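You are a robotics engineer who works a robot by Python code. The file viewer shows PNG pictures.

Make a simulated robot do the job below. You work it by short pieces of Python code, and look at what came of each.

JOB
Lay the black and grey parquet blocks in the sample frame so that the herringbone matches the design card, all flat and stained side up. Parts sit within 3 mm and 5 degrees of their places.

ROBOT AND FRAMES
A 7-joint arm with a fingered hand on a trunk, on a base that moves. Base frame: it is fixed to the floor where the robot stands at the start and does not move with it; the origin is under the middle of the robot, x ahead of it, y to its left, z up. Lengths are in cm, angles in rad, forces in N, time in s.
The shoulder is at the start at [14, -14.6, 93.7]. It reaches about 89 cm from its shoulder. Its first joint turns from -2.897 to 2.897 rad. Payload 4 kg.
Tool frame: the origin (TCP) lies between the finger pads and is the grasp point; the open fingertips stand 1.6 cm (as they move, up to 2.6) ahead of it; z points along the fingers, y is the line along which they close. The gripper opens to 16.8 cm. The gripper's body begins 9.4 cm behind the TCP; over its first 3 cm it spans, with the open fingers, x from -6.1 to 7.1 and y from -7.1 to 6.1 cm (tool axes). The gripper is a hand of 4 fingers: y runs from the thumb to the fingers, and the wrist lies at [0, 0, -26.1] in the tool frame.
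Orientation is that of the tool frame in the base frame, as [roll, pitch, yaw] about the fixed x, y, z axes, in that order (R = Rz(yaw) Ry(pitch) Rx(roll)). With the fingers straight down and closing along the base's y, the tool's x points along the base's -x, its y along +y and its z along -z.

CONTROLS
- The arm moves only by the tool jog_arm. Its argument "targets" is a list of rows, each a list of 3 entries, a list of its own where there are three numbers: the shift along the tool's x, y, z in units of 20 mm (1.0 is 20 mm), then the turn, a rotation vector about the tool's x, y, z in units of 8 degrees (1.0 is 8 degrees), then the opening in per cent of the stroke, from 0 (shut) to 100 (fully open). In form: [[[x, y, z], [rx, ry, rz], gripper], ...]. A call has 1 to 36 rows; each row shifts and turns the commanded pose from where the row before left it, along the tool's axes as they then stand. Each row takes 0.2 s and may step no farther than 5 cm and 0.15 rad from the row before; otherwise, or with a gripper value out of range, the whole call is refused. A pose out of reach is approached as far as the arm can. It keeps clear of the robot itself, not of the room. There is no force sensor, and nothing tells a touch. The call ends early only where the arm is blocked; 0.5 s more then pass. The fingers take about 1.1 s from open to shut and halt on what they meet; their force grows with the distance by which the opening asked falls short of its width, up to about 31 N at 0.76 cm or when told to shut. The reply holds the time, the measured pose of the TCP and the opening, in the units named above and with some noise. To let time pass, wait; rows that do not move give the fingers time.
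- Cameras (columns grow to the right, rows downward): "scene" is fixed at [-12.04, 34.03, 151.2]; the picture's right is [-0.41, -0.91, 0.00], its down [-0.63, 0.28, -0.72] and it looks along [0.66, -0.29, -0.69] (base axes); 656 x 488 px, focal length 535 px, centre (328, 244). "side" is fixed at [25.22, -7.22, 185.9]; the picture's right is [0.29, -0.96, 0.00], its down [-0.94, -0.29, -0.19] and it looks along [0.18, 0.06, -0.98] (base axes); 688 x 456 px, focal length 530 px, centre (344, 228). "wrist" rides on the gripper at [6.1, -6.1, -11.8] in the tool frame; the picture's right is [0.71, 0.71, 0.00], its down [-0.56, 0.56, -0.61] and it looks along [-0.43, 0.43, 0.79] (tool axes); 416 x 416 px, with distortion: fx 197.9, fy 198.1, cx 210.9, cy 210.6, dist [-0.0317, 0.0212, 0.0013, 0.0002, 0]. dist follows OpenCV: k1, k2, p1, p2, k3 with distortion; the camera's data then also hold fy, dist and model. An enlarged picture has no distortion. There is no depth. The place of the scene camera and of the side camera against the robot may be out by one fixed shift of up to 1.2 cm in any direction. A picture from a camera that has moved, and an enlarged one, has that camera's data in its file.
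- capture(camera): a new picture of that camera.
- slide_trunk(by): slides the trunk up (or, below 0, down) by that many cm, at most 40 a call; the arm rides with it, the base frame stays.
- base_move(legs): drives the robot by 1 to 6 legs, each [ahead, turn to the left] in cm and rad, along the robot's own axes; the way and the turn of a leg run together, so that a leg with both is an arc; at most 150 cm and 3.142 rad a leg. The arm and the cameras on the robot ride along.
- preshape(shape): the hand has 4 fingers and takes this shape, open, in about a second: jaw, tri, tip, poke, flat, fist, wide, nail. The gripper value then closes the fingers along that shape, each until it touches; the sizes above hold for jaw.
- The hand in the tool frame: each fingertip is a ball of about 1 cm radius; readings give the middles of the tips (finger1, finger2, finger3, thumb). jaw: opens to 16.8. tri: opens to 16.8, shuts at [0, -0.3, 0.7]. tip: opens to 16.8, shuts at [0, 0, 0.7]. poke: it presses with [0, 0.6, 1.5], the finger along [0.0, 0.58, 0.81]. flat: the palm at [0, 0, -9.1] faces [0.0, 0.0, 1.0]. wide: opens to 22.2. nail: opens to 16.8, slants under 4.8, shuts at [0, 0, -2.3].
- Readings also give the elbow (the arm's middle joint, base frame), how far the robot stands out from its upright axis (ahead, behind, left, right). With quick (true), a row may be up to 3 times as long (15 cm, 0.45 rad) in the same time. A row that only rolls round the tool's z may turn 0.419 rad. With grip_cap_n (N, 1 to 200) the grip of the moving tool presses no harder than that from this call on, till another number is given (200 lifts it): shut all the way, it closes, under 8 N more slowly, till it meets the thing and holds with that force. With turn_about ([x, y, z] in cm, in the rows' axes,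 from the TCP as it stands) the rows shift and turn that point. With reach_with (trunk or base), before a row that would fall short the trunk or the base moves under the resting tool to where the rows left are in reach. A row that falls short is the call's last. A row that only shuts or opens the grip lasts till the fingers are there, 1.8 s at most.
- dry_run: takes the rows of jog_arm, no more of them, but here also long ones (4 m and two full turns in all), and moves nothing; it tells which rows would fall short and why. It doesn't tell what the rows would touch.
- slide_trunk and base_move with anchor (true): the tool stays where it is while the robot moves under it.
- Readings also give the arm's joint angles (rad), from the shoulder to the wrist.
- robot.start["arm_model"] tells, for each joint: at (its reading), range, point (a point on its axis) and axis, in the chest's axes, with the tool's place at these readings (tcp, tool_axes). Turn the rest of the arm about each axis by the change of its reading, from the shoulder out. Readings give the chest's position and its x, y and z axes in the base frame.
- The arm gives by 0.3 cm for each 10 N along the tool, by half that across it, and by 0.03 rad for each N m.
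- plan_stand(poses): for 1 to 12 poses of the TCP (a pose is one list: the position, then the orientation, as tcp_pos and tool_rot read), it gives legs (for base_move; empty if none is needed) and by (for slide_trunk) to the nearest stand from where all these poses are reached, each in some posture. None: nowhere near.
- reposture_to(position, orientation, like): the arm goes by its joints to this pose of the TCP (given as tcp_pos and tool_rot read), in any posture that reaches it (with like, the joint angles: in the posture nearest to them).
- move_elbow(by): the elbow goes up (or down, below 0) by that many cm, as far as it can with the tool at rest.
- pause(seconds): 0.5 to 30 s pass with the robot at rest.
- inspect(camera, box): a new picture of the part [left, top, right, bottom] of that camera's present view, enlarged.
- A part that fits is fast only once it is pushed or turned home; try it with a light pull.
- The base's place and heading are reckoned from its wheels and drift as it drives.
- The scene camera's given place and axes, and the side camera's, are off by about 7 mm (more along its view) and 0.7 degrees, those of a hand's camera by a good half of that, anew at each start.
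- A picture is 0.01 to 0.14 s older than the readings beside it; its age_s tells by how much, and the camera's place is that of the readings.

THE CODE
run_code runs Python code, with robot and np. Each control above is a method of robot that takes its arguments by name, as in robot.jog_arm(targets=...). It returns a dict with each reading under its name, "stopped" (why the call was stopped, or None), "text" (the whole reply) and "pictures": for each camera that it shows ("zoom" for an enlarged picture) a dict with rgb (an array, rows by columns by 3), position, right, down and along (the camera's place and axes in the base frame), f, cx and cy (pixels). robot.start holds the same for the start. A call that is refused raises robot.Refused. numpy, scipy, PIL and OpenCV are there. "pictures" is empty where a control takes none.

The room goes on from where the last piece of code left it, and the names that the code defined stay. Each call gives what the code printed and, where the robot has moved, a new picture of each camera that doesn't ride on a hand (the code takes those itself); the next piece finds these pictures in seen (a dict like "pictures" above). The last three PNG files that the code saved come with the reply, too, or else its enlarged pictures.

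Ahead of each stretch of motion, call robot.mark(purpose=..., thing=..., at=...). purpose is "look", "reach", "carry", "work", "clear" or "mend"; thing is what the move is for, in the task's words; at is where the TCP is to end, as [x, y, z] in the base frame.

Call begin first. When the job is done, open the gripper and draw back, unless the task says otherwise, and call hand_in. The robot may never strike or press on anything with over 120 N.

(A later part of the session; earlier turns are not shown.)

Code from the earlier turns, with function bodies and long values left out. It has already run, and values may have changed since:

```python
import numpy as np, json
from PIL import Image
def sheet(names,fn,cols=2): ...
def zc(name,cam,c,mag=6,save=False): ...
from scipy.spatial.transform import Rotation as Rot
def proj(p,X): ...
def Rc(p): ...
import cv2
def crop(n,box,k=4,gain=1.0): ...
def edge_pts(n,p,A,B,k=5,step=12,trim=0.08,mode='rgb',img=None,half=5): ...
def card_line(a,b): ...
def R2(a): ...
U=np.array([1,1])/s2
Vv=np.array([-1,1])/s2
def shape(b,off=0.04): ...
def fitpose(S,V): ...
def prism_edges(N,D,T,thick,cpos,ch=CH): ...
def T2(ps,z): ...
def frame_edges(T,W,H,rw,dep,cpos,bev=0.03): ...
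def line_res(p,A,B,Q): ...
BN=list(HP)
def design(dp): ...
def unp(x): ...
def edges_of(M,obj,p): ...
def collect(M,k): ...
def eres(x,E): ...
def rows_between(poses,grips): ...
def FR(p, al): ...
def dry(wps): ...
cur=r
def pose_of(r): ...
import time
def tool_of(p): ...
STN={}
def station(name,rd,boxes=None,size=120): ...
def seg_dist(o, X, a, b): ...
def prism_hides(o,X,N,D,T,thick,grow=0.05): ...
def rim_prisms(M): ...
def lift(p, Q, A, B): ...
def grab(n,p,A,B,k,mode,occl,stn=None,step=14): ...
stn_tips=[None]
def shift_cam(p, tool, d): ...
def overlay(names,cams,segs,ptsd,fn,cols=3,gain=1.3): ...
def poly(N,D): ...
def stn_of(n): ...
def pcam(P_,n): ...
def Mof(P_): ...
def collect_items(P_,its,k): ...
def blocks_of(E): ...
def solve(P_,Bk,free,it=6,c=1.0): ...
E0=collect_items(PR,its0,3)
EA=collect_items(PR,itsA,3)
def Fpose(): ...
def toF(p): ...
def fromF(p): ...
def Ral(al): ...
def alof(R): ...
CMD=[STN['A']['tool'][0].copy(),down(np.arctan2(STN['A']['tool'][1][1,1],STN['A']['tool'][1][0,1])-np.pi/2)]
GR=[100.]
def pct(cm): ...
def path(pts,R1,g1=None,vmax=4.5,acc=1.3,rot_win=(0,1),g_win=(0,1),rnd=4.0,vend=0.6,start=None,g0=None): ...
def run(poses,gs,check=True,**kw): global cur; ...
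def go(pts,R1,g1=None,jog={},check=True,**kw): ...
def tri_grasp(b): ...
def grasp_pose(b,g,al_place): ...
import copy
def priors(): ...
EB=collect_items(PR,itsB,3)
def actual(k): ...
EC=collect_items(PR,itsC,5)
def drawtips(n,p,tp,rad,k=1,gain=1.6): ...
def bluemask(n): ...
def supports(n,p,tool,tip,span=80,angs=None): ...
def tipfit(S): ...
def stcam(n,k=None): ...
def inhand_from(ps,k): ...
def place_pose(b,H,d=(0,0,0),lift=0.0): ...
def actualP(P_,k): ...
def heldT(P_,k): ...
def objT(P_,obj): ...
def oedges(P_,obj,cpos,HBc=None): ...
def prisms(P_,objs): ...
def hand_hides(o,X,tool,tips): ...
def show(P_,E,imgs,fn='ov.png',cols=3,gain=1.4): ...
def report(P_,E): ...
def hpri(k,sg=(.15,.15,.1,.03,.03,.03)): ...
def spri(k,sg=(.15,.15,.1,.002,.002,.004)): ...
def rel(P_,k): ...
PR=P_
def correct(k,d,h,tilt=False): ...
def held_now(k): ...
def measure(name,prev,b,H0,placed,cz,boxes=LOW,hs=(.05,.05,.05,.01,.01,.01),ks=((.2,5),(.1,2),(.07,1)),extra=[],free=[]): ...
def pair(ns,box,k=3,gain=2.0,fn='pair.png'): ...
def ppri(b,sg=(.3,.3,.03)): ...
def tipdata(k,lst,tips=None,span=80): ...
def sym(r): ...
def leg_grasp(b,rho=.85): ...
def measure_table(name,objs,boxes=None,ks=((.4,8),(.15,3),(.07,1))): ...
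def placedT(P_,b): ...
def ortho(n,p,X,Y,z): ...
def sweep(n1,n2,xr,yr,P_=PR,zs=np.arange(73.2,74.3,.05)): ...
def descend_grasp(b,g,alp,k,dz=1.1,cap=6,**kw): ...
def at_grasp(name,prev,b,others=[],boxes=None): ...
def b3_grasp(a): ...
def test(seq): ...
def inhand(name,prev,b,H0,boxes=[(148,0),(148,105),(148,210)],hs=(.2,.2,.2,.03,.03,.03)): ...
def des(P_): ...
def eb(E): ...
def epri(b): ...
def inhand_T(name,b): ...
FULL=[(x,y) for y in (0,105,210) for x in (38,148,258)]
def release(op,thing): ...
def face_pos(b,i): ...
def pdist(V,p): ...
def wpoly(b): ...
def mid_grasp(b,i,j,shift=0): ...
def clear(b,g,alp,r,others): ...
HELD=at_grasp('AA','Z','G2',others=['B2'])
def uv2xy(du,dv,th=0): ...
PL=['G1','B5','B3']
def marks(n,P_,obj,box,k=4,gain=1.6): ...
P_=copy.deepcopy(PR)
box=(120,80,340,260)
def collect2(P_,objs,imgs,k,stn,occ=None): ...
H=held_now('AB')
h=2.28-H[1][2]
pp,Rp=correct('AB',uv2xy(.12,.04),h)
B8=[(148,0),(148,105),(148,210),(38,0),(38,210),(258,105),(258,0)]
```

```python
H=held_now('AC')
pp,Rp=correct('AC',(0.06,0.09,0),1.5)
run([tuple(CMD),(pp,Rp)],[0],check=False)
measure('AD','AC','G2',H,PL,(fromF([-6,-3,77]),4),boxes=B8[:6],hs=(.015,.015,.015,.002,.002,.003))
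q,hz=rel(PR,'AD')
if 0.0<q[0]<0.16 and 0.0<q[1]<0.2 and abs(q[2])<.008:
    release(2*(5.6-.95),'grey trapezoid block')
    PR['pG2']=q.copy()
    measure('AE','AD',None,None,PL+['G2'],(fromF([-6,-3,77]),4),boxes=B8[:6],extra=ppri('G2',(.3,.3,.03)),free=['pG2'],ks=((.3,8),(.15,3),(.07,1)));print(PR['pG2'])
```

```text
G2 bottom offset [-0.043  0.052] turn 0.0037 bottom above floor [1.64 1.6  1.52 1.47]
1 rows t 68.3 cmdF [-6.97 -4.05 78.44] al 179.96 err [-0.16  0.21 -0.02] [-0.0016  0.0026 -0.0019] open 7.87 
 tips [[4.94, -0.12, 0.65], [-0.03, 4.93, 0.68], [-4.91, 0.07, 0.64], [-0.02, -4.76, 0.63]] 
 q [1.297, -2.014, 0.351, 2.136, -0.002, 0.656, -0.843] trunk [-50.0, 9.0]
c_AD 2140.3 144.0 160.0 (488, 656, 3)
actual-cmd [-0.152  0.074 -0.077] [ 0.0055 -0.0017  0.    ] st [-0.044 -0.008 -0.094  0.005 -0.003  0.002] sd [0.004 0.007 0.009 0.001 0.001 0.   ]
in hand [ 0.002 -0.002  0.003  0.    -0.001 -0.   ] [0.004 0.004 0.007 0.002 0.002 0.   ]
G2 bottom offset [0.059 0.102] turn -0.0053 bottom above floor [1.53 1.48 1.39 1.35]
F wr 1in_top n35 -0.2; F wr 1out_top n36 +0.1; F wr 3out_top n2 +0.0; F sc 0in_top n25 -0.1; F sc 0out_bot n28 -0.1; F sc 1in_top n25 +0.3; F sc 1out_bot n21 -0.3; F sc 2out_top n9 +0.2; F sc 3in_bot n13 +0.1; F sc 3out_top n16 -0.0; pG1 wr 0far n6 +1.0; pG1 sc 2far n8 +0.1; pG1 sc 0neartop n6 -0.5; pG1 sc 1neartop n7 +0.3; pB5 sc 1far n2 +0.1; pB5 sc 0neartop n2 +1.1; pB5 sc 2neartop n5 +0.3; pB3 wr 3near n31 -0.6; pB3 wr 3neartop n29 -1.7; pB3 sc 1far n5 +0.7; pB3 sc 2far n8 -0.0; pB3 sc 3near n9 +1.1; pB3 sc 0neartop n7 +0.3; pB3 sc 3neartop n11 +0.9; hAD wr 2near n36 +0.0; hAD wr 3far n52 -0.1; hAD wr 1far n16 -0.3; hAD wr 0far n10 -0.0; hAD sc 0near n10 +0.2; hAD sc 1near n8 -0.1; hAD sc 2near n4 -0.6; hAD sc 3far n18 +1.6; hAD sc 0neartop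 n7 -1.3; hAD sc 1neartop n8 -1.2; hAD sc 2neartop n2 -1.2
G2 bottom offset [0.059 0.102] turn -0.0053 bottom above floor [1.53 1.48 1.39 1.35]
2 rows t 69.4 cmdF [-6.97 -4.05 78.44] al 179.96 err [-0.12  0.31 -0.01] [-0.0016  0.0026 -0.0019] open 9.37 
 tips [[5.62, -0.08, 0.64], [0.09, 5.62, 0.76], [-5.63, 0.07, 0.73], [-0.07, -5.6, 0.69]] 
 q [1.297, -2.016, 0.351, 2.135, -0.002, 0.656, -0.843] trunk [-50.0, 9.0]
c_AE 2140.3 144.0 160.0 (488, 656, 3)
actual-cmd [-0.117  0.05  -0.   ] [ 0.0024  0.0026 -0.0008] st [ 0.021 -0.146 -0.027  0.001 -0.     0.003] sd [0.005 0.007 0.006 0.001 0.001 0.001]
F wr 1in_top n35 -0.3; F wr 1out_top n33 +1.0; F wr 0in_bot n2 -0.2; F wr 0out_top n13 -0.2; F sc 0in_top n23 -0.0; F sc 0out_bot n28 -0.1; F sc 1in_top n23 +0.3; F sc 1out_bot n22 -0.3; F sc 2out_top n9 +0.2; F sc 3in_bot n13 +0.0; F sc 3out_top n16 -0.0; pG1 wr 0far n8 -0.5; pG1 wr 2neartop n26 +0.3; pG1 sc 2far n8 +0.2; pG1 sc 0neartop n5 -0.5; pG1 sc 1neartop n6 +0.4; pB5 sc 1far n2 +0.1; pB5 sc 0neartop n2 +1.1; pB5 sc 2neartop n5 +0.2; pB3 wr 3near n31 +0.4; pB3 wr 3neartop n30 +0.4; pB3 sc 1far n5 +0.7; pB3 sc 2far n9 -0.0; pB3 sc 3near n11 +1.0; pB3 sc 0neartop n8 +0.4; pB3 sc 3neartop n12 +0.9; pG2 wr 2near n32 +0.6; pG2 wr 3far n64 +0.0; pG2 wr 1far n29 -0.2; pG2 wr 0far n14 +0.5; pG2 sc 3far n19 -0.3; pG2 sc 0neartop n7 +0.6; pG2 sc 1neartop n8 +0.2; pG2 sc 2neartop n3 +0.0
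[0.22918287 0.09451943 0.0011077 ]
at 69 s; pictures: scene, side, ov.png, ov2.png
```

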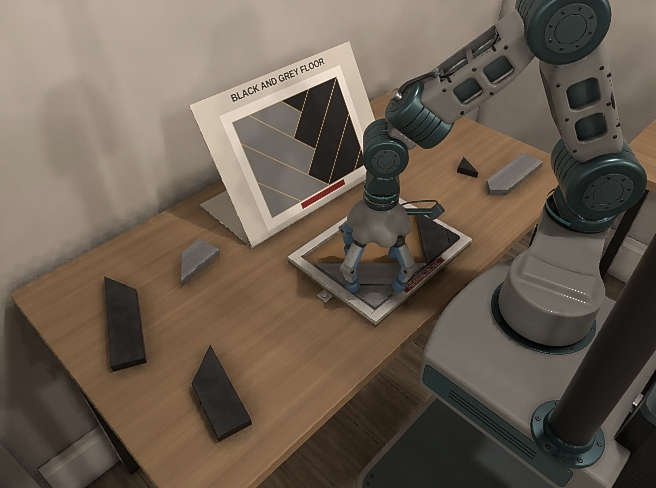

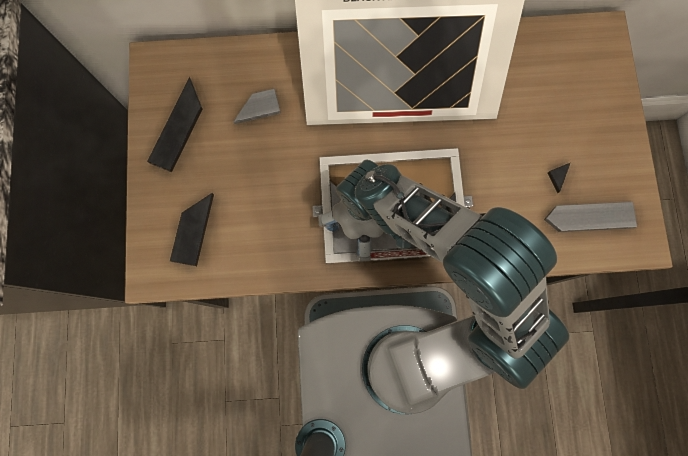

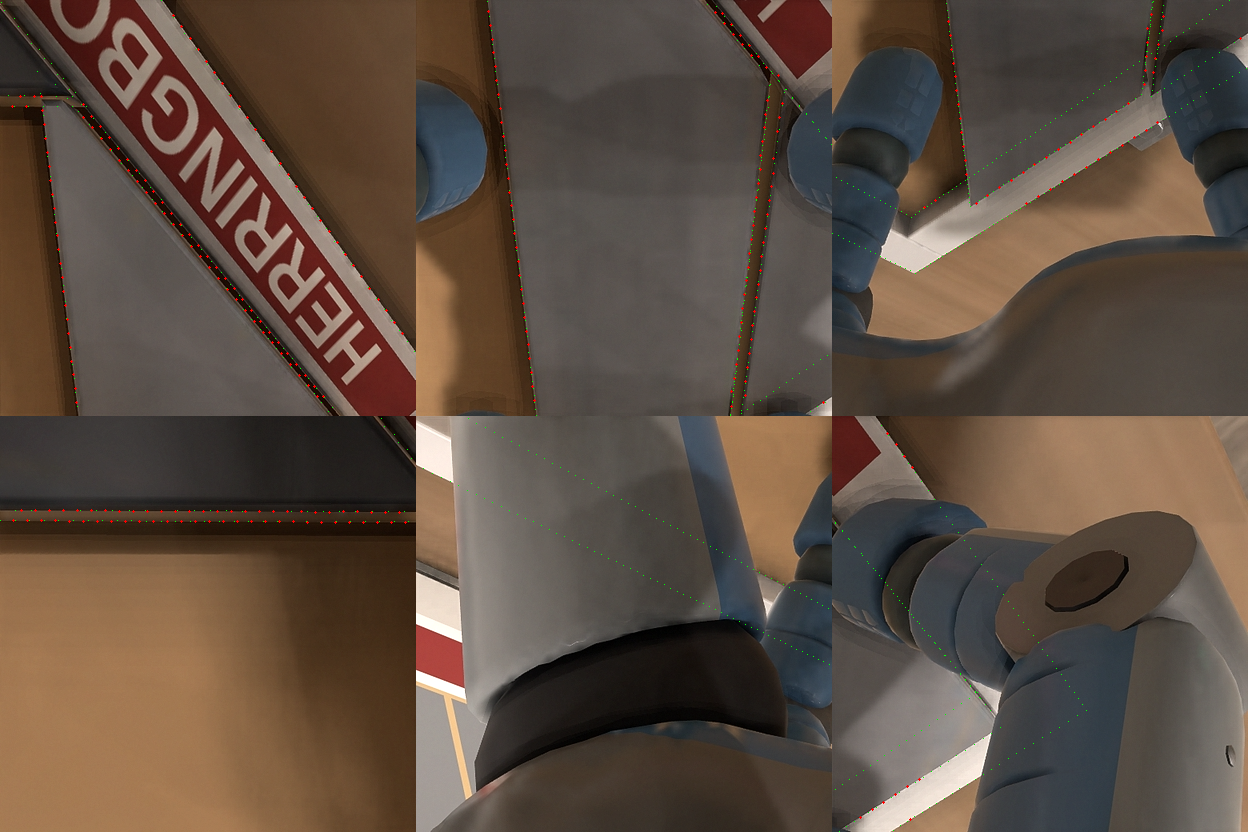

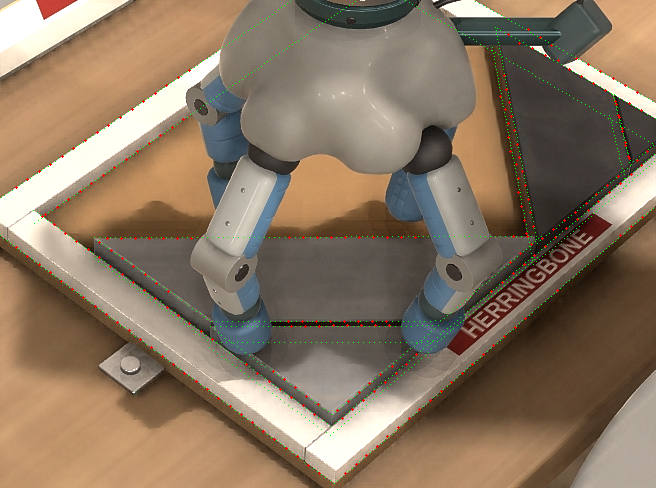

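```python
def nudge(k,n,face_now,travel,slide=0.0,depth=.62,over=.15,lift=.15,thing='',r=None,pre=.2):
    """push with the fingers on the +n side (frame axes); face_now: n.x of the pushed face; slide: sideways drag (left of n)"""
    pa,Ra=actual(k);r=r or cur['opening']/2+.95
    S=np.array([[1,0],[0,1],[-1,0],[0,-1]])*(r+.3);S=np.c_[S,np.full(4,1.05)]
    nw=np.r_[R2(Fpose()[1])@n,0];tw=np.cross([0,0,1],nw);top=PR['z'][2]+.81
    R0_=CMD[1];h=(S@R0_.T)@nw;sep=h.max()-h.min();ang=np.arcsin((depth+lift)/sep)
    R1=Rot.from_rotvec(tw*ang).as_matrix()@R0_
    push=h>h.max()-.8;c0=(pa+S@Ra.T)[push].mean(0);reach=np.sqrt(1.15**2-(1.15-depth+.07)**2)
    hn=toF(c0)[:2]@n
    c1=c0+nw*min(0,face_now+reach+pre-hn);c1[2]=top-depth+1.15
    c2=c0+nw*(face_now-travel-over+reach-hn)+tw*slide;c2[2]=c1[2]
    off=pa-CMD[0];cs=S[push].mean(0)
    Rh=Rot.from_rotvec(tw*ang*.6).as_matrix()@R0_
    ps=[tuple(CMD),((c0*.5+c1*.5)-Rh@cs-off,Rh),(c1-R1@cs-off,R1)]+[(c1+(c2-c1)*f-R1@cs-off,R1) for f in (.4,.75,1)]
    print('tilt',round(ang,3),'clear at start',round(hn-face_now-reach,2),'push',(c2-c1).round(2))
    robot.mark(purpose='work',thing=thing,at=ps[-1][0].round(1).tolist())
    run(ps,[GR[0]]*5,check=False)
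n,f=face_pos('G2',3)
nudge('AE',n,f,0.27,slide=0.05,thing='grey trapezoid block')
PR['pG2'][:]=0
measure('AF','AE',None,None,PL+['G2'],(fromF([-6,-3,77]),4),boxes=B8[:6],extra=ppri('G2',(.3,.3,.03)),free=['pG2'],ks=((.25,8),(.12,3),(.07,1)));print(PR['pG2'])
```

```text
tilt 0.092 clear at start 0.44 push [-0.54  0.3   0.  ]
5 rows t 70.9 cmdF [-7.54 -4.55 78.16] al 179.84 err [-0.1   0.11 -0.09] [-0.0028 -0.002   0.0002] open 9.38 
 tips [[5.62, -0.08, 0.64], [0.09, 5.62, 0.76], [-5.75, 0.03, 0.71], [-0.07, -5.6, 0.69]] 
 q [1.311, -1.951, 0.374, 2.119, -0.113, 0.661, -0.853] trunk [-50.0, 9.0]
c_AF 2140.3 144.0 160.0 (488, 656, 3)
actual-cmd [ 0.001 -0.068  0.039] [-0.0004  0.0008  0.0005] st [ 0.092 -0.129 -0.007  0.001  0.002  0.002] sd [0.004 0.006 0.006 0.001 0.001 0.   ]
F wr 1in_top n36 -0.1; F wr 1out_top n42 +0.1; F wr 0out_top n18 +0.1; F wr 3out_top n1 +1.3; F sc 0in_top n22 +0.1; F sc 0out_bot n28 -0.1; F sc 1in_top n22 +0.3; F sc 1out_bot n21 -0.4; F sc 2out_top n10 +0.2; F sc 3in_bot n12 +0.1; F sc 3out_top n16 -0.0; pG1 wr 0far n18 -0.3; pG1 wr 2neartop n27 +0.7; pG1 sc 2far n9 +0.1; pG1 sc 0neartop n5 -0.5; pG1 sc 1neartop n7 +0.4; pB5 sc 1far n2 +0.1; pB5 sc 0neartop n2 +1.1; pB5 sc 2neartop n5 +0.2; pB3 wr 3near n26 +0.5; pB3 wr 3neartop n24 +0.6; pB3 sc 1far n5 +0.7; pB3 sc 2far n9 +0.0; pB3 sc 3near n12 +1.0; pB3 sc 0neartop n8 +0.0; pB3 sc 3neartop n13 +0.9; pG2 wr 3far n60 +0.1; pG2 wr 1far n26 +0.1; pG2 wr 0far n14 +0.0; pG2 sc 3far n17 -0.7; pG2 sc 0neartop n10 -0.0; pG2 sc 1neartop n9 +2.3; pG2 sc 2neartop n4 +1.1
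[0.08054583 0.03244171 0.00201637]
at 71 s; pictures: scene, side, ov.png, ov2.png
```

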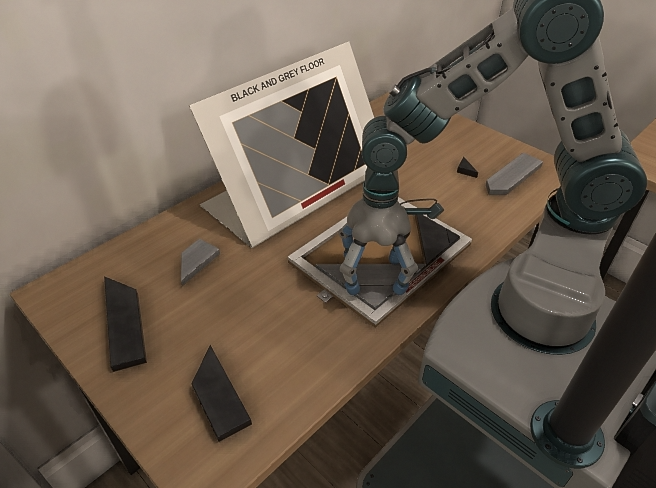

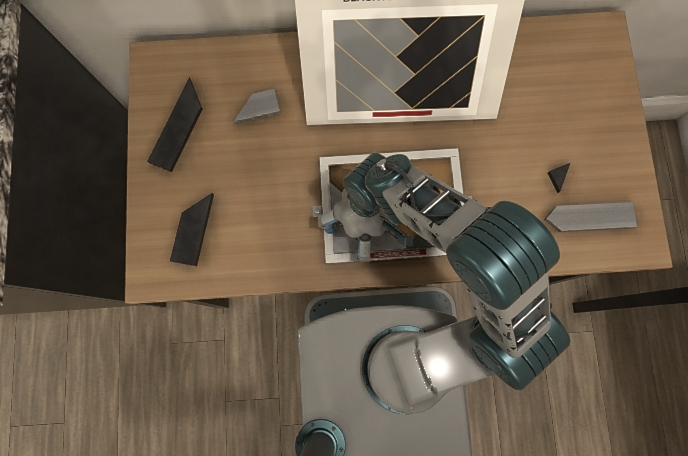

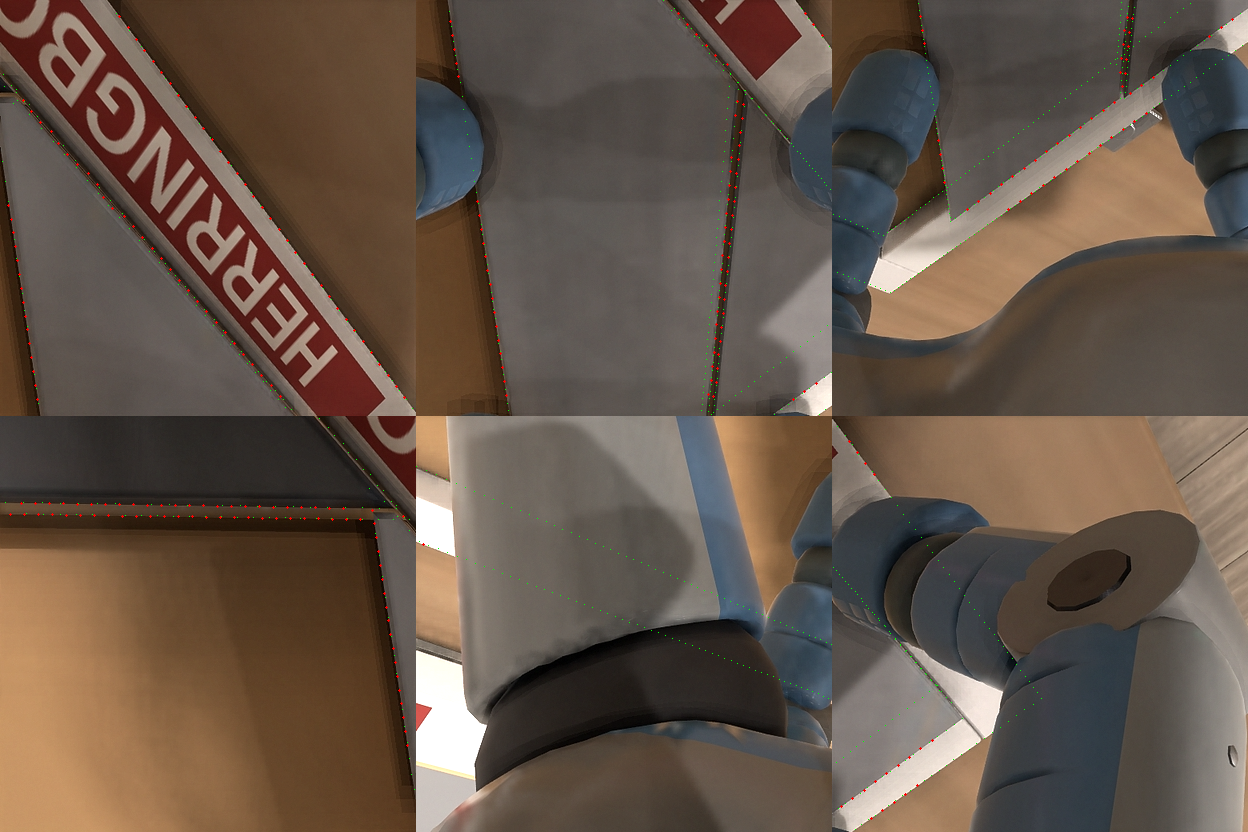

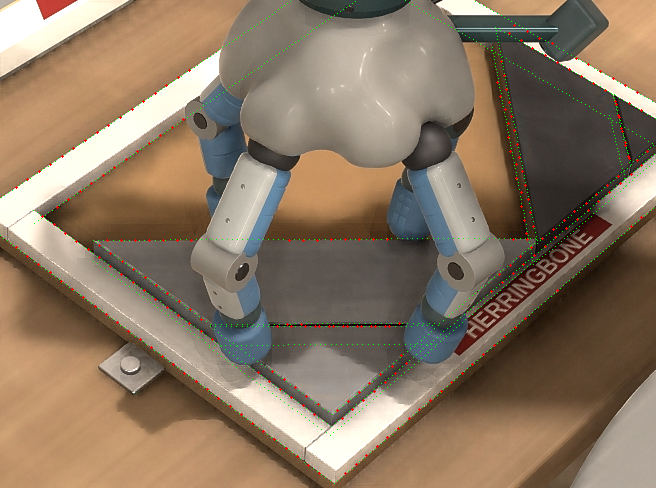

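```python
def shiftF(dx,dy,dz=0,n=1):
    d=np.r_[R2(Fpose()[1])@np.array([dx,dy]),dz];p0=CMD[0].copy()
    run([tuple(CMD)]+[(p0+d*(i+1)/n,CMD[1]) for i in range(n)],[GR[0]]*n,check=False)
shiftF(*uv2xy(-.2,.06)[:2])
measure('AG','AF',None,None,PL+['G2'],(fromF([-6,-3,77]),4),boxes=B8[:6],extra=ppri('G2',(.3,.3,.03)),free=['pG2'],ks=((.2,6),(.12,3),(.07,1)));print(PR['pG2'])
```

```text
1 rows t 71.4 cmdF [-7.72 -4.65 78.16] al 179.84 err [-0.02  0.16  0.08] [-0.0022 -0.0008 -0.0029] open 9.38 
 tips [[5.62, -0.08, 0.64], [0.09, 5.62, 0.76], [-5.64, 0.0, 0.73], [-0.07, -5.6, 0.69]] 
 q [1.307, -1.955, 0.374, 2.117, -0.112, 0.661, -0.846] trunk [-50.0, 9.0]
c_AG 2140.3 144.0 160.0 (488, 656, 3)
actual-cmd [ 0.071 -0.063  0.05 ] [-0.0016  0.0005 -0.0003] st [ 0.086 -0.014 -0.028  0.001  0.002  0.   ] sd [0.004 0.006 0.006 0.001 0.001 0.   ]
F wr 1in_top n38 -0.1; F wr 1out_top n42 +0.1; F wr 0out_top n19 +0.1; F sc 0in_top n21 +0.1; F sc 0out_bot n28 -0.1; F sc 1in_top n22 +0.3; F sc 1out_bot n21 -0.3; F sc 2out_top n8 +0.2; F sc 3in_bot n11 +0.0; F sc 3out_top n16 -0.0; pG1 wr 0far n21 -0.4; pG1 wr 2neartop n26 +0.7; pG1 sc 2far n9 +0.0; pG1 sc 0neartop n5 -0.5; pG1 sc 1neartop n7 +0.4; pB5 sc 1far n2 +0.1; pB5 sc 0neartop n2 +1.1; pB5 sc 2neartop n5 +0.2; pB3 wr 3near n25 +0.6; pB3 wr 3neartop n24 +0.7; pB3 sc 1far n5 +0.6; pB3 sc 2far n9 -0.0; pB3 sc 3near n12 +1.0; pB3 sc 0neartop n8 +0.0; pB3 sc 3neartop n14 +0.9; pG2 wr 2near n11 +2.3; pG2 wr 3far n58 +0.1; pG2 wr 1far n29 +0.1; pG2 wr 0far n14 +0.1; pG2 sc 3far n17 -0.6; pG2 sc 0neartop n9 +0.2; pG2 sc 1neartop n9 +1.4; pG2 sc 2neartop n4 +0.9
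[0.01705274 0.00048689 0.00265285]
at 71 s; pictures: scene, side, ov.png, ov2.png
```

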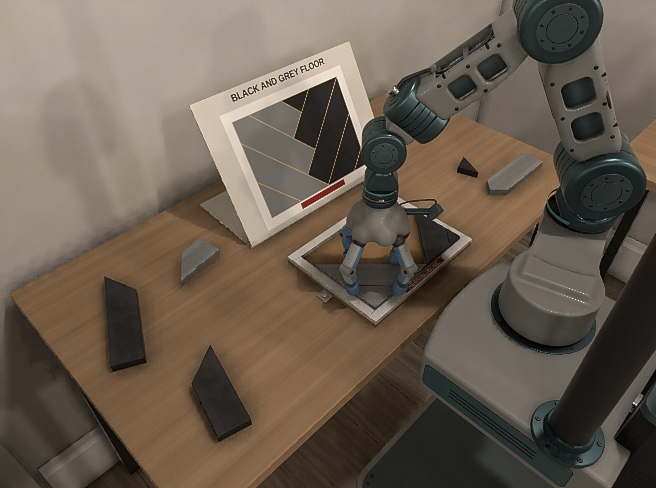

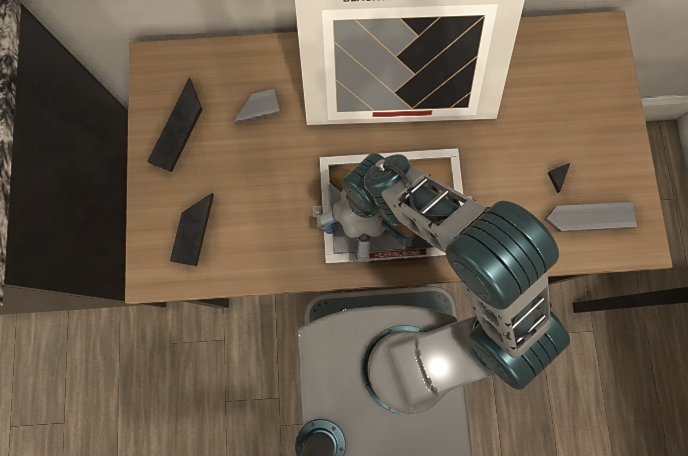

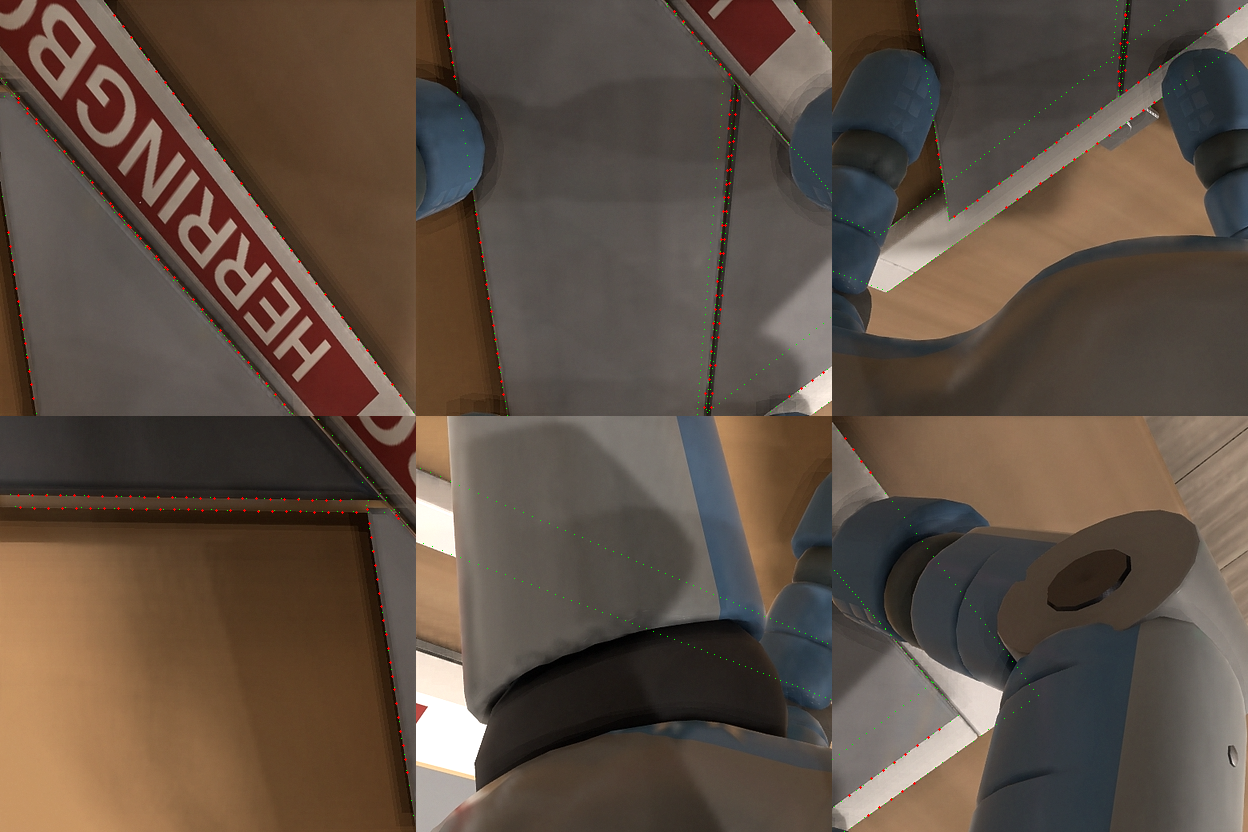

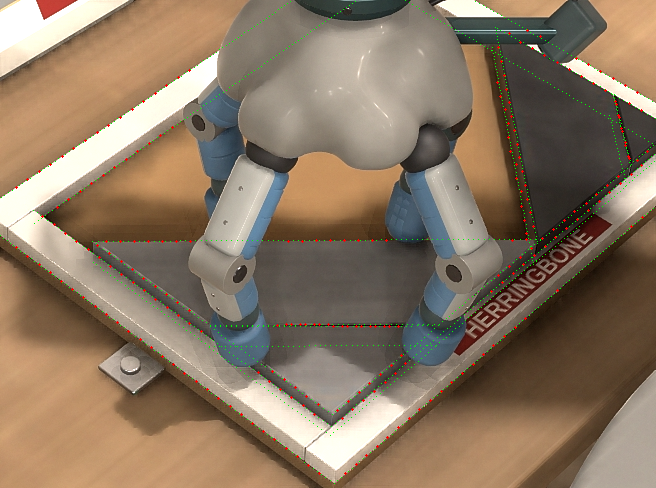

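```python
shiftF(*uv2xy(-.16,.0)[:2])
measure('AH','AG',None,None,PL+['G2'],(fromF([-6,-3,77]),4),boxes=B8[:4],extra=ppri('G2',(.3,.3,.03)),free=['pG2'],ks=((.12,3),(.07,1)));print(PR['pG2'])
PL=['G1','B5','B3','G2']
gB1=mid_grasp('B1',3,1);clear('B1',gB1,90,5.8,['B2','G3'])
xy,al=grasp_pose('B1',gB1,90)
robot.mark(purpose='reach',thing='long black block',at=np.r_[xy,76.3].round(1).tolist())
p0=CMD[0].copy()
go([p0+np.r_[R2(Fpose()[1])@U*.6,4.2],np.r_[xy,82.3],np.r_[xy,79.5]],Ral(al),pct(2*(5.8-.95)),g_win=(.2,.8),rot_win=(.1,.95),rnd=3)
measure_table('AI',['B1','B2','G3'])
```

```text
1 rows t 72.0 cmdF [-7.83 -4.77 78.16] al 179.84 err [0.   0.28 0.08] [-0.0018 -0.0048 -0.0018] open 9.4 
 tips [[5.62, -0.08, 0.64], [0.09, 5.62, 0.76], [-5.64, -0.01, 0.64], [0.0, -5.72, 0.72]] 
 q [1.306, -1.958, 0.374, 2.119, -0.108, 0.66, -0.843] trunk [-50.0, 9.0]
c_AH 2140.3 144.0 160.0 (488, 656, 3)
actual-cmd [0.296 0.055 0.045] [-0.0049 -0.0066 -0.0066] st [ 0.109 -0.061 -0.101 -0.005 -0.001 -0.004] sd [0.007 0.007 0.007 0.001 0.002 0.001]
F wr 1in_top n30 +0.5; F wr 1out_top n36 -0.0; F wr 0out_top n14 +0.1; F sc 0in_top n21 +0.1; F sc 0out_bot n28 -0.1; F sc 1in_top n23 +0.3; F sc 1out_bot n21 -0.3; F sc 2out_top n10 +0.2; F sc 3in_bot n11 +0.0; F sc 3out_top n16 -0.0; pG1 wr 2neartop n28 +1.9; pG1 wr 0far n5 +0.0; pG1 sc 2far n9 +0.1; pG1 sc 0neartop n6 -0.5; pG1 sc 1neartop n7 +0.4; pB5 sc 1far n2 +0.1; pB5 sc 0neartop n2 +1.1; pB5 sc 2neartop n5 +0.2; pB3 wr 3near n24 +0.5; pB3 wr 3neartop n24 +0.7; pB3 sc 1far n5 +0.6; pB3 sc 2far n8 -0.0; pB3 sc 3near n14 +1.1; pB3 sc 0neartop n8 -0.0; pB3 sc 3neartop n13 +0.9; pG2 wr 2near n29 +0.2; pG2 wr 3far n58 +0.1; pG2 wr 1far n28 +0.2; pG2 sc 3far n13 -2.3; pG2 sc 0neartop n9 +1.5; pG2 sc 1neartop n9 +1.9; pG2 sc 2neartop n5 -0.0
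[ 0.18969566 -0.0054852  -0.00333534]
B1 [-45.9  20.5] 109.2 [[0.36, 14.01], [0.36, 16.93], [0.36, 9.71], [0.36, 5.5]]
15 rows t 75.5 cmdF [-45.95  20.45  79.5 ] al 109.18 err [-0.08  0.13 -0.04] [-0.0023  0.0028 -0.0028] open 9.67 
 tips [[5.69, 0.02, 0.78], [0.03, 5.72, 0.74], [-5.64, -0.01, 0.64], [0.01, -5.79, 0.67]] 
 q [-0.309, -0.489, 1.227, 0.517, -0.009, 1.4, 0.48] trunk [-50.0, 9.0]
actual-cmd [-0.094  0.149  0.1  ] [-0.0011  0.0061 -0.0011] st [-0.102 -0.068  0.042  0.     0.005  0.001] sd [0.005 0.007 0.01  0.001 0.001 0.   ]
B1 wr 0far n20 +0.1; B1 wr 1far n49 -0.3; B1 wr 3far n55 -0.2; B1 wr 2far n13 +1.6
at 76 s; pictures: scene, side, ov2.png, ov.png
```

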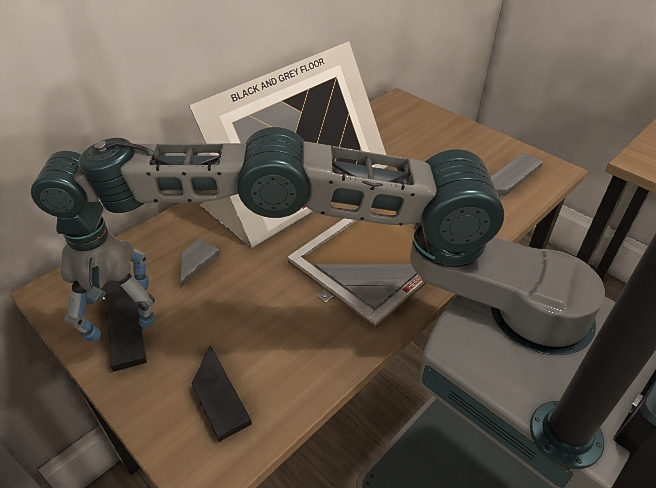

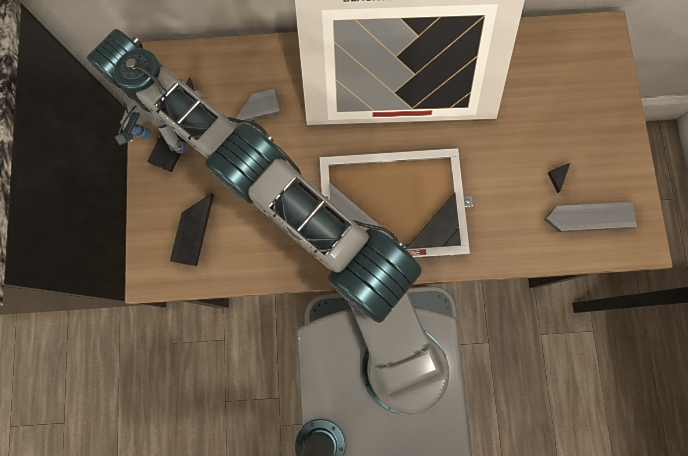

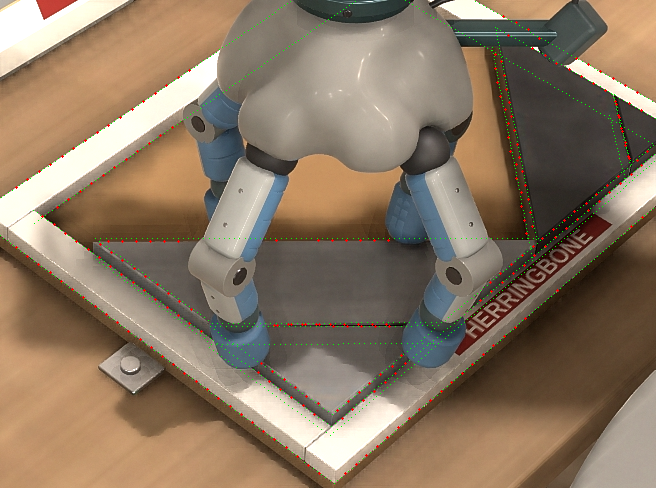

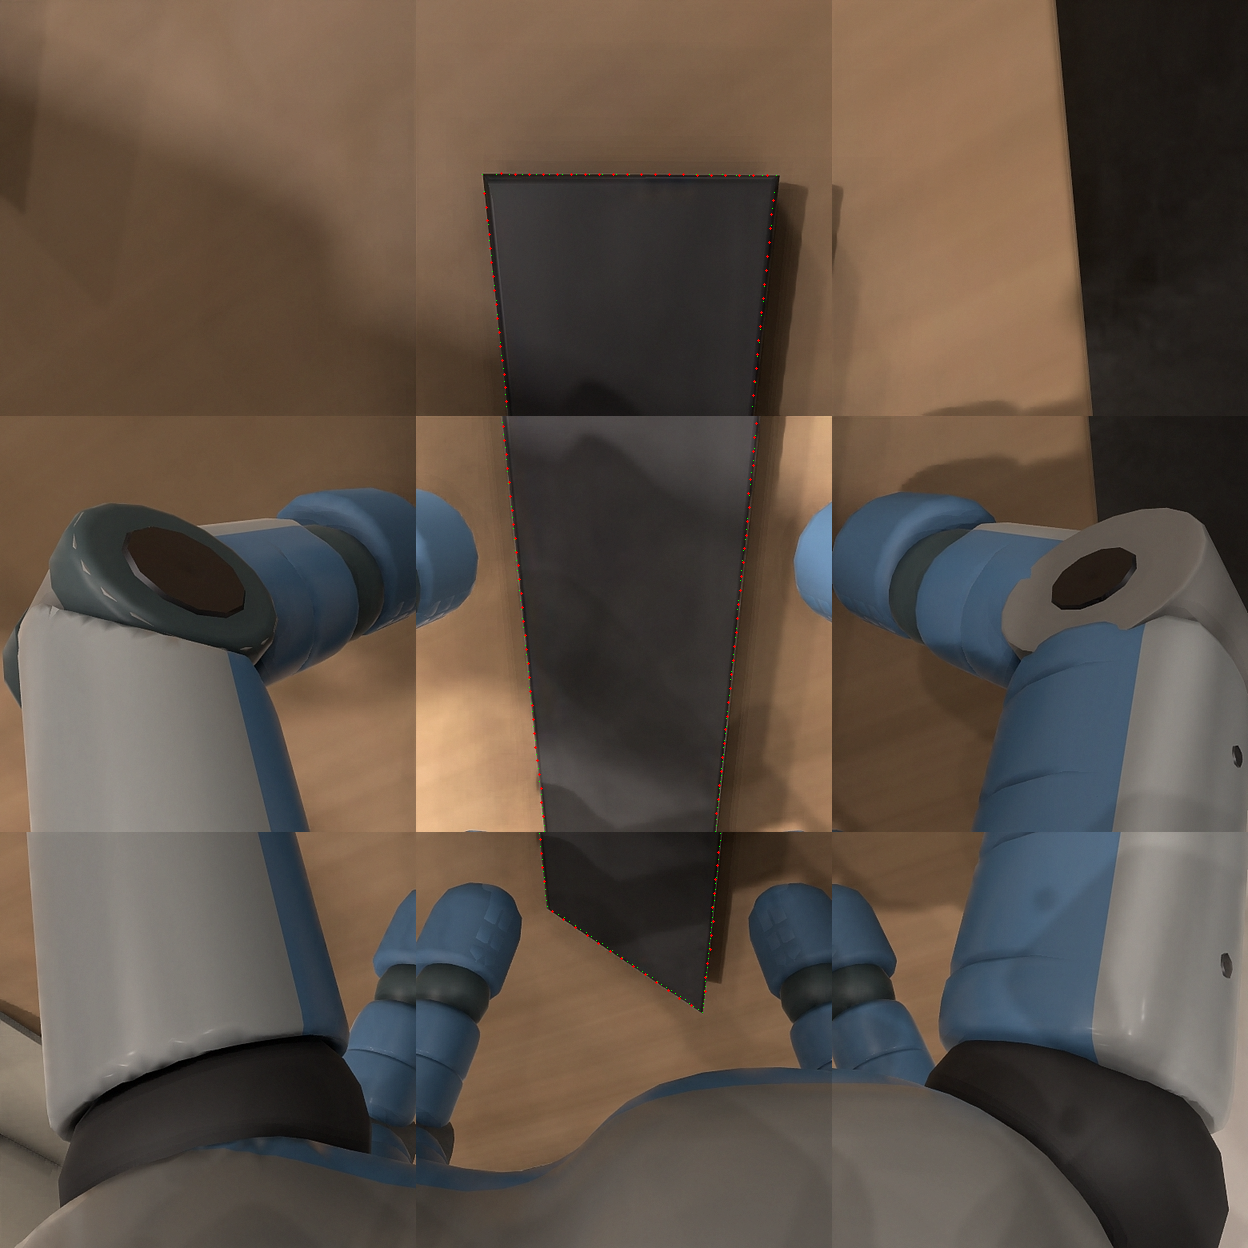

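```python
PR['pG2']=np.array([0.0,0.0,0.002])
zc('s_L1','side',(435,222),6);zc('s_L2','side',(350,200),6);zc('c_L1','scene',(350,280),6)
P_=copy.deepcopy(PR)
for k,c in ((.12,2),(.07,1)):
    E=collect2(P_,['F']+['p'+b for b in PL],['s_L1','s_L2','c_L1'],k,None)
    sd=solve(P_,eb(E)+[x for b in PL for x in ppri(b,(.1,.1,.01))],['p'+b for b in PL],c=c)
for b in PL: print(b,PR['p'+b].round(3),P_['p'+b].round(3),sd['p'+b].round(3))
report(P_,E)
sheet(['s_L2','s_L1','c_L1'],'laid.png')
t0=time.time();G=copy.deepcopy(PR);G['pG2']=np.array([.017,0,.0026])
Eall=E0+EA+EB+EC+sum([STN[k]['E'] for k in ['I','S','V','Y','Z','AB','AG','AI','AE','X'] if k not in('AE','X')],[])
Eall=[e for e in Eall if not(e[0]=='pB3' and e[1].startswith(('wV','c_V')))]
used=set(d for deps,_,_ in eb(Eall) for d in deps)
Bk=eb(Eall)+[b for b in priors() if all(d in used for d in b[0])]+hpri('V')+hpri('AB')+[x for b in BN for x in epri(b)]+[x for b in PL for x in ppri(b,(.1,.1,.01))]
solve(G,eb([e for e in Eall if e[0]=='B5']),['B5'],c=30)
sd=solve(G,Bk,sorted(used),it=4)
for k in ['wrist','z','F','dp','side','scene']+['p'+b for b in PL]+['e'+b for b in BN]: print(k,PR[k].round(4),'->',G[k].round(4))
print(time.time()-t0)
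```

```text
s_L1 3168.8 -203.4 263.9 (456, 688, 3)
s_L2 3168.8 311.1 395.5 (456, 688, 3)
c_L1 3220.2 192.6 24.3 (488, 656, 3)
G1 [-0.03 -0.01  0.  ] [ 0.038 -0.063  0.004] [0.013 0.012 0.002]
B5 [ 0.013 -0.004 -0.001] [ 0.019 -0.027  0.   ] [0.008 0.024 0.006]
B3 [ 0.019 -0.046 -0.   ] [ 0.022 -0.178  0.001] [0.006 0.007 0.001]
G2 [0.    0.    0.002] [-0.019 -0.043  0.001] [0.009 0.01  0.001]
F si 1in_top n5 +0.4; F si 1out_bot n14 -0.5; F si 2in_bot n3 -1.4; F si 2out_top n29 +0.0; F si 0in_bot n6 -0.5; F si 0out_top n21 +0.1; F si 3in_bot n17 +0.3; F sc 0in_top n38 -0.0; F sc 0out_bot n38 -0.5; F sc 1in_top n15 +1.3; F sc 1out_bot n13 -0.5; F sc 3in_bot n13 +0.2; F sc 3out_top n7 +0.0; pG1 si 0far n1 -0.6; pG1 sc 2far n24 -0.0; pG1 sc 0neartop n16 -0.2; pG1 sc 1neartop n14 -0.3; pB5 si 1far n7 +0.0; pB5 si 0neartop n7 +0.0; pB3 si 1far n10 -1.0; pB3 si 2far n15 +0.0; pB3 si 3far n31 -0.1; pB3 si 0neartop n15 +0.4; pG2 si 3far n50 +0.1; pG2 si 2neartop n4 -0.7; pG2 si 0far n13 +1.1; pG2 sc 3far n37 -0.0; pG2 sc 0neartop n15 -0.4; pG2 sc 1neartop n24 +0.6; pG2 sc 2neartop n1 -0.2
wrist [-0.064  -0.1863 -0.3102 -0.0008  0.0025 -0.0026] -> [-0.1216 -0.1211 -0.2914 -0.0009  0.0014 -0.0015]
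z [75.3936  1.5262 75.385   0.9307] -> [75.4025  1.5286 75.386   0.9343]
F [53.9376 -8.7977 -1.2105 26.4848 19.4853  1.7902] -> [54.0281 -8.7791 -1.2116 26.4554 19.4563  1.7946]
dp [ 5.5225  0.1629  2.9914 26.4764 19.4691  0.0282] -> [ 5.5097  0.1489  2.9754 26.4749 19.4341  0.0345]
side [ 0.693   0.1958  1.0822  0.0075 -0.0112  0.0039] -> [ 0.5538  0.0485  1.2251  0.0072 -0.0099  0.0049]
scene [0.3933 0.5755 0.926  0.0049 0.0089 0.0059] -> [0.2148 0.5534 1.1469 0.0052 0.0102 0.0066]
pG1 [-0.03 -0.01  0.  ] -> [-0.012  -0.0173  0.001 ]
pB5 [ 0.0127 -0.004  -0.001 ] -> [ 0.0005 -0.0035 -0.0008]
pB3 [ 0.0187 -0.0457 -0.0001] -> [ 0.0128 -0.0533 -0.0006]
pG2 [0.    0.    0.002] -> [ 0.0236 -0.0141  0.0032]
eG1 [0. 0. 0.] -> [-0.0022 -0.002  -0.0034]
eG2 [-0.0049  0.0111 -0.0049  0.0042] -> [-0.0016  0.0164  0.0005  0.0166]
eG4 [0. 0. 0. 0. 0.] -> [0.0022 0.0206 0.0035 0.0201 0.0028]
eG3 [0. 0. 0. 0.] -> [-0.0157 -0.005  -0.0107 -0.0071]
eB4 [0. 0. 0.] -> [-0.0009 -0.0009 -0.0013]
eB2 [0. 0. 0. 0.] -> [ 0.0029 -0.0018  0.004  -0.0046]
eB1 [0. 0. 0. 0.] -> [ 0.0001 -0.0142  0.0002 -0.0141]
eB3 [-0.0005 -0.0247 -0.0005 -0.0254] -> [-0.0051 -0.0058 -0.0068 -0.0146]
eB5 [0. 0. 0.] -> [0.0082 0.0082 0.0115]
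19.524770498275757
at 76 s; pictures: laid.png
```

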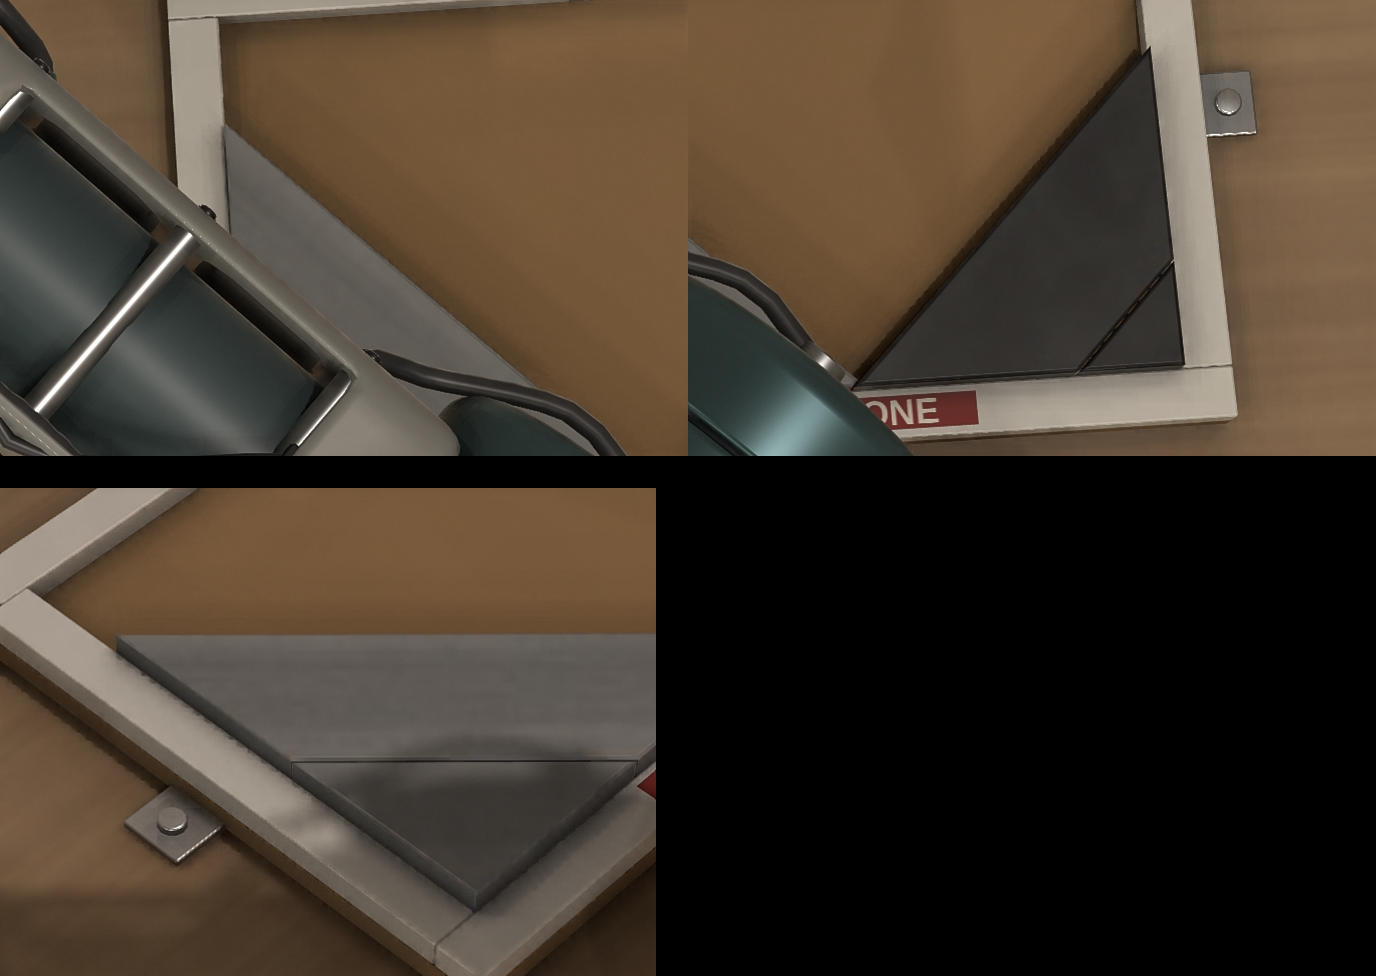

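```python
PR=G;PR['pG2']=np.array([-0.01,-0.035,0.001])
print(actual('AI')[0]-CMD[0])
gB1=mid_grasp('B1',3,1)
descend_grasp('B1',gB1,90,'AI',dz=0.93,cap=6)
HELD=at_grasp('AJ','AI','B1',boxes=[(148,0),(148,105),(148,210)])
```

```text
[-0.01805151  0.18707839 -0.03633447]
6 rows t 78.0 cmdF [-45.71  20.38  76.37] al 109.24 err [-0.04  0.27 -0.15] [-0.0023  0.0028 -0.0008] open 7.98 
 tips [[4.9, 0.01, 0.56], [0.04, 4.92, 0.66], [-4.91, -0.03, 0.57], [0.05, -4.84, 0.56]] 
 q [-0.286, -0.513, 1.269, 0.548, -0.007, 1.326, 0.48] trunk [-50.0, 9.0]
reading-expected [ 0.022 -0.169 -0.206]
block moved [ 0.075 -0.094  0.003] tcp above top 0.8
B1 wr 0far n26 -0.0; B1 wr 1far n42 +0.1; B1 wr 3far n47 +0.1; B1 wr 2far n7 -0.5
in hand [0.041 0.137 0.8  ]
at 78 s; pictures: scene, side, ov.png
```

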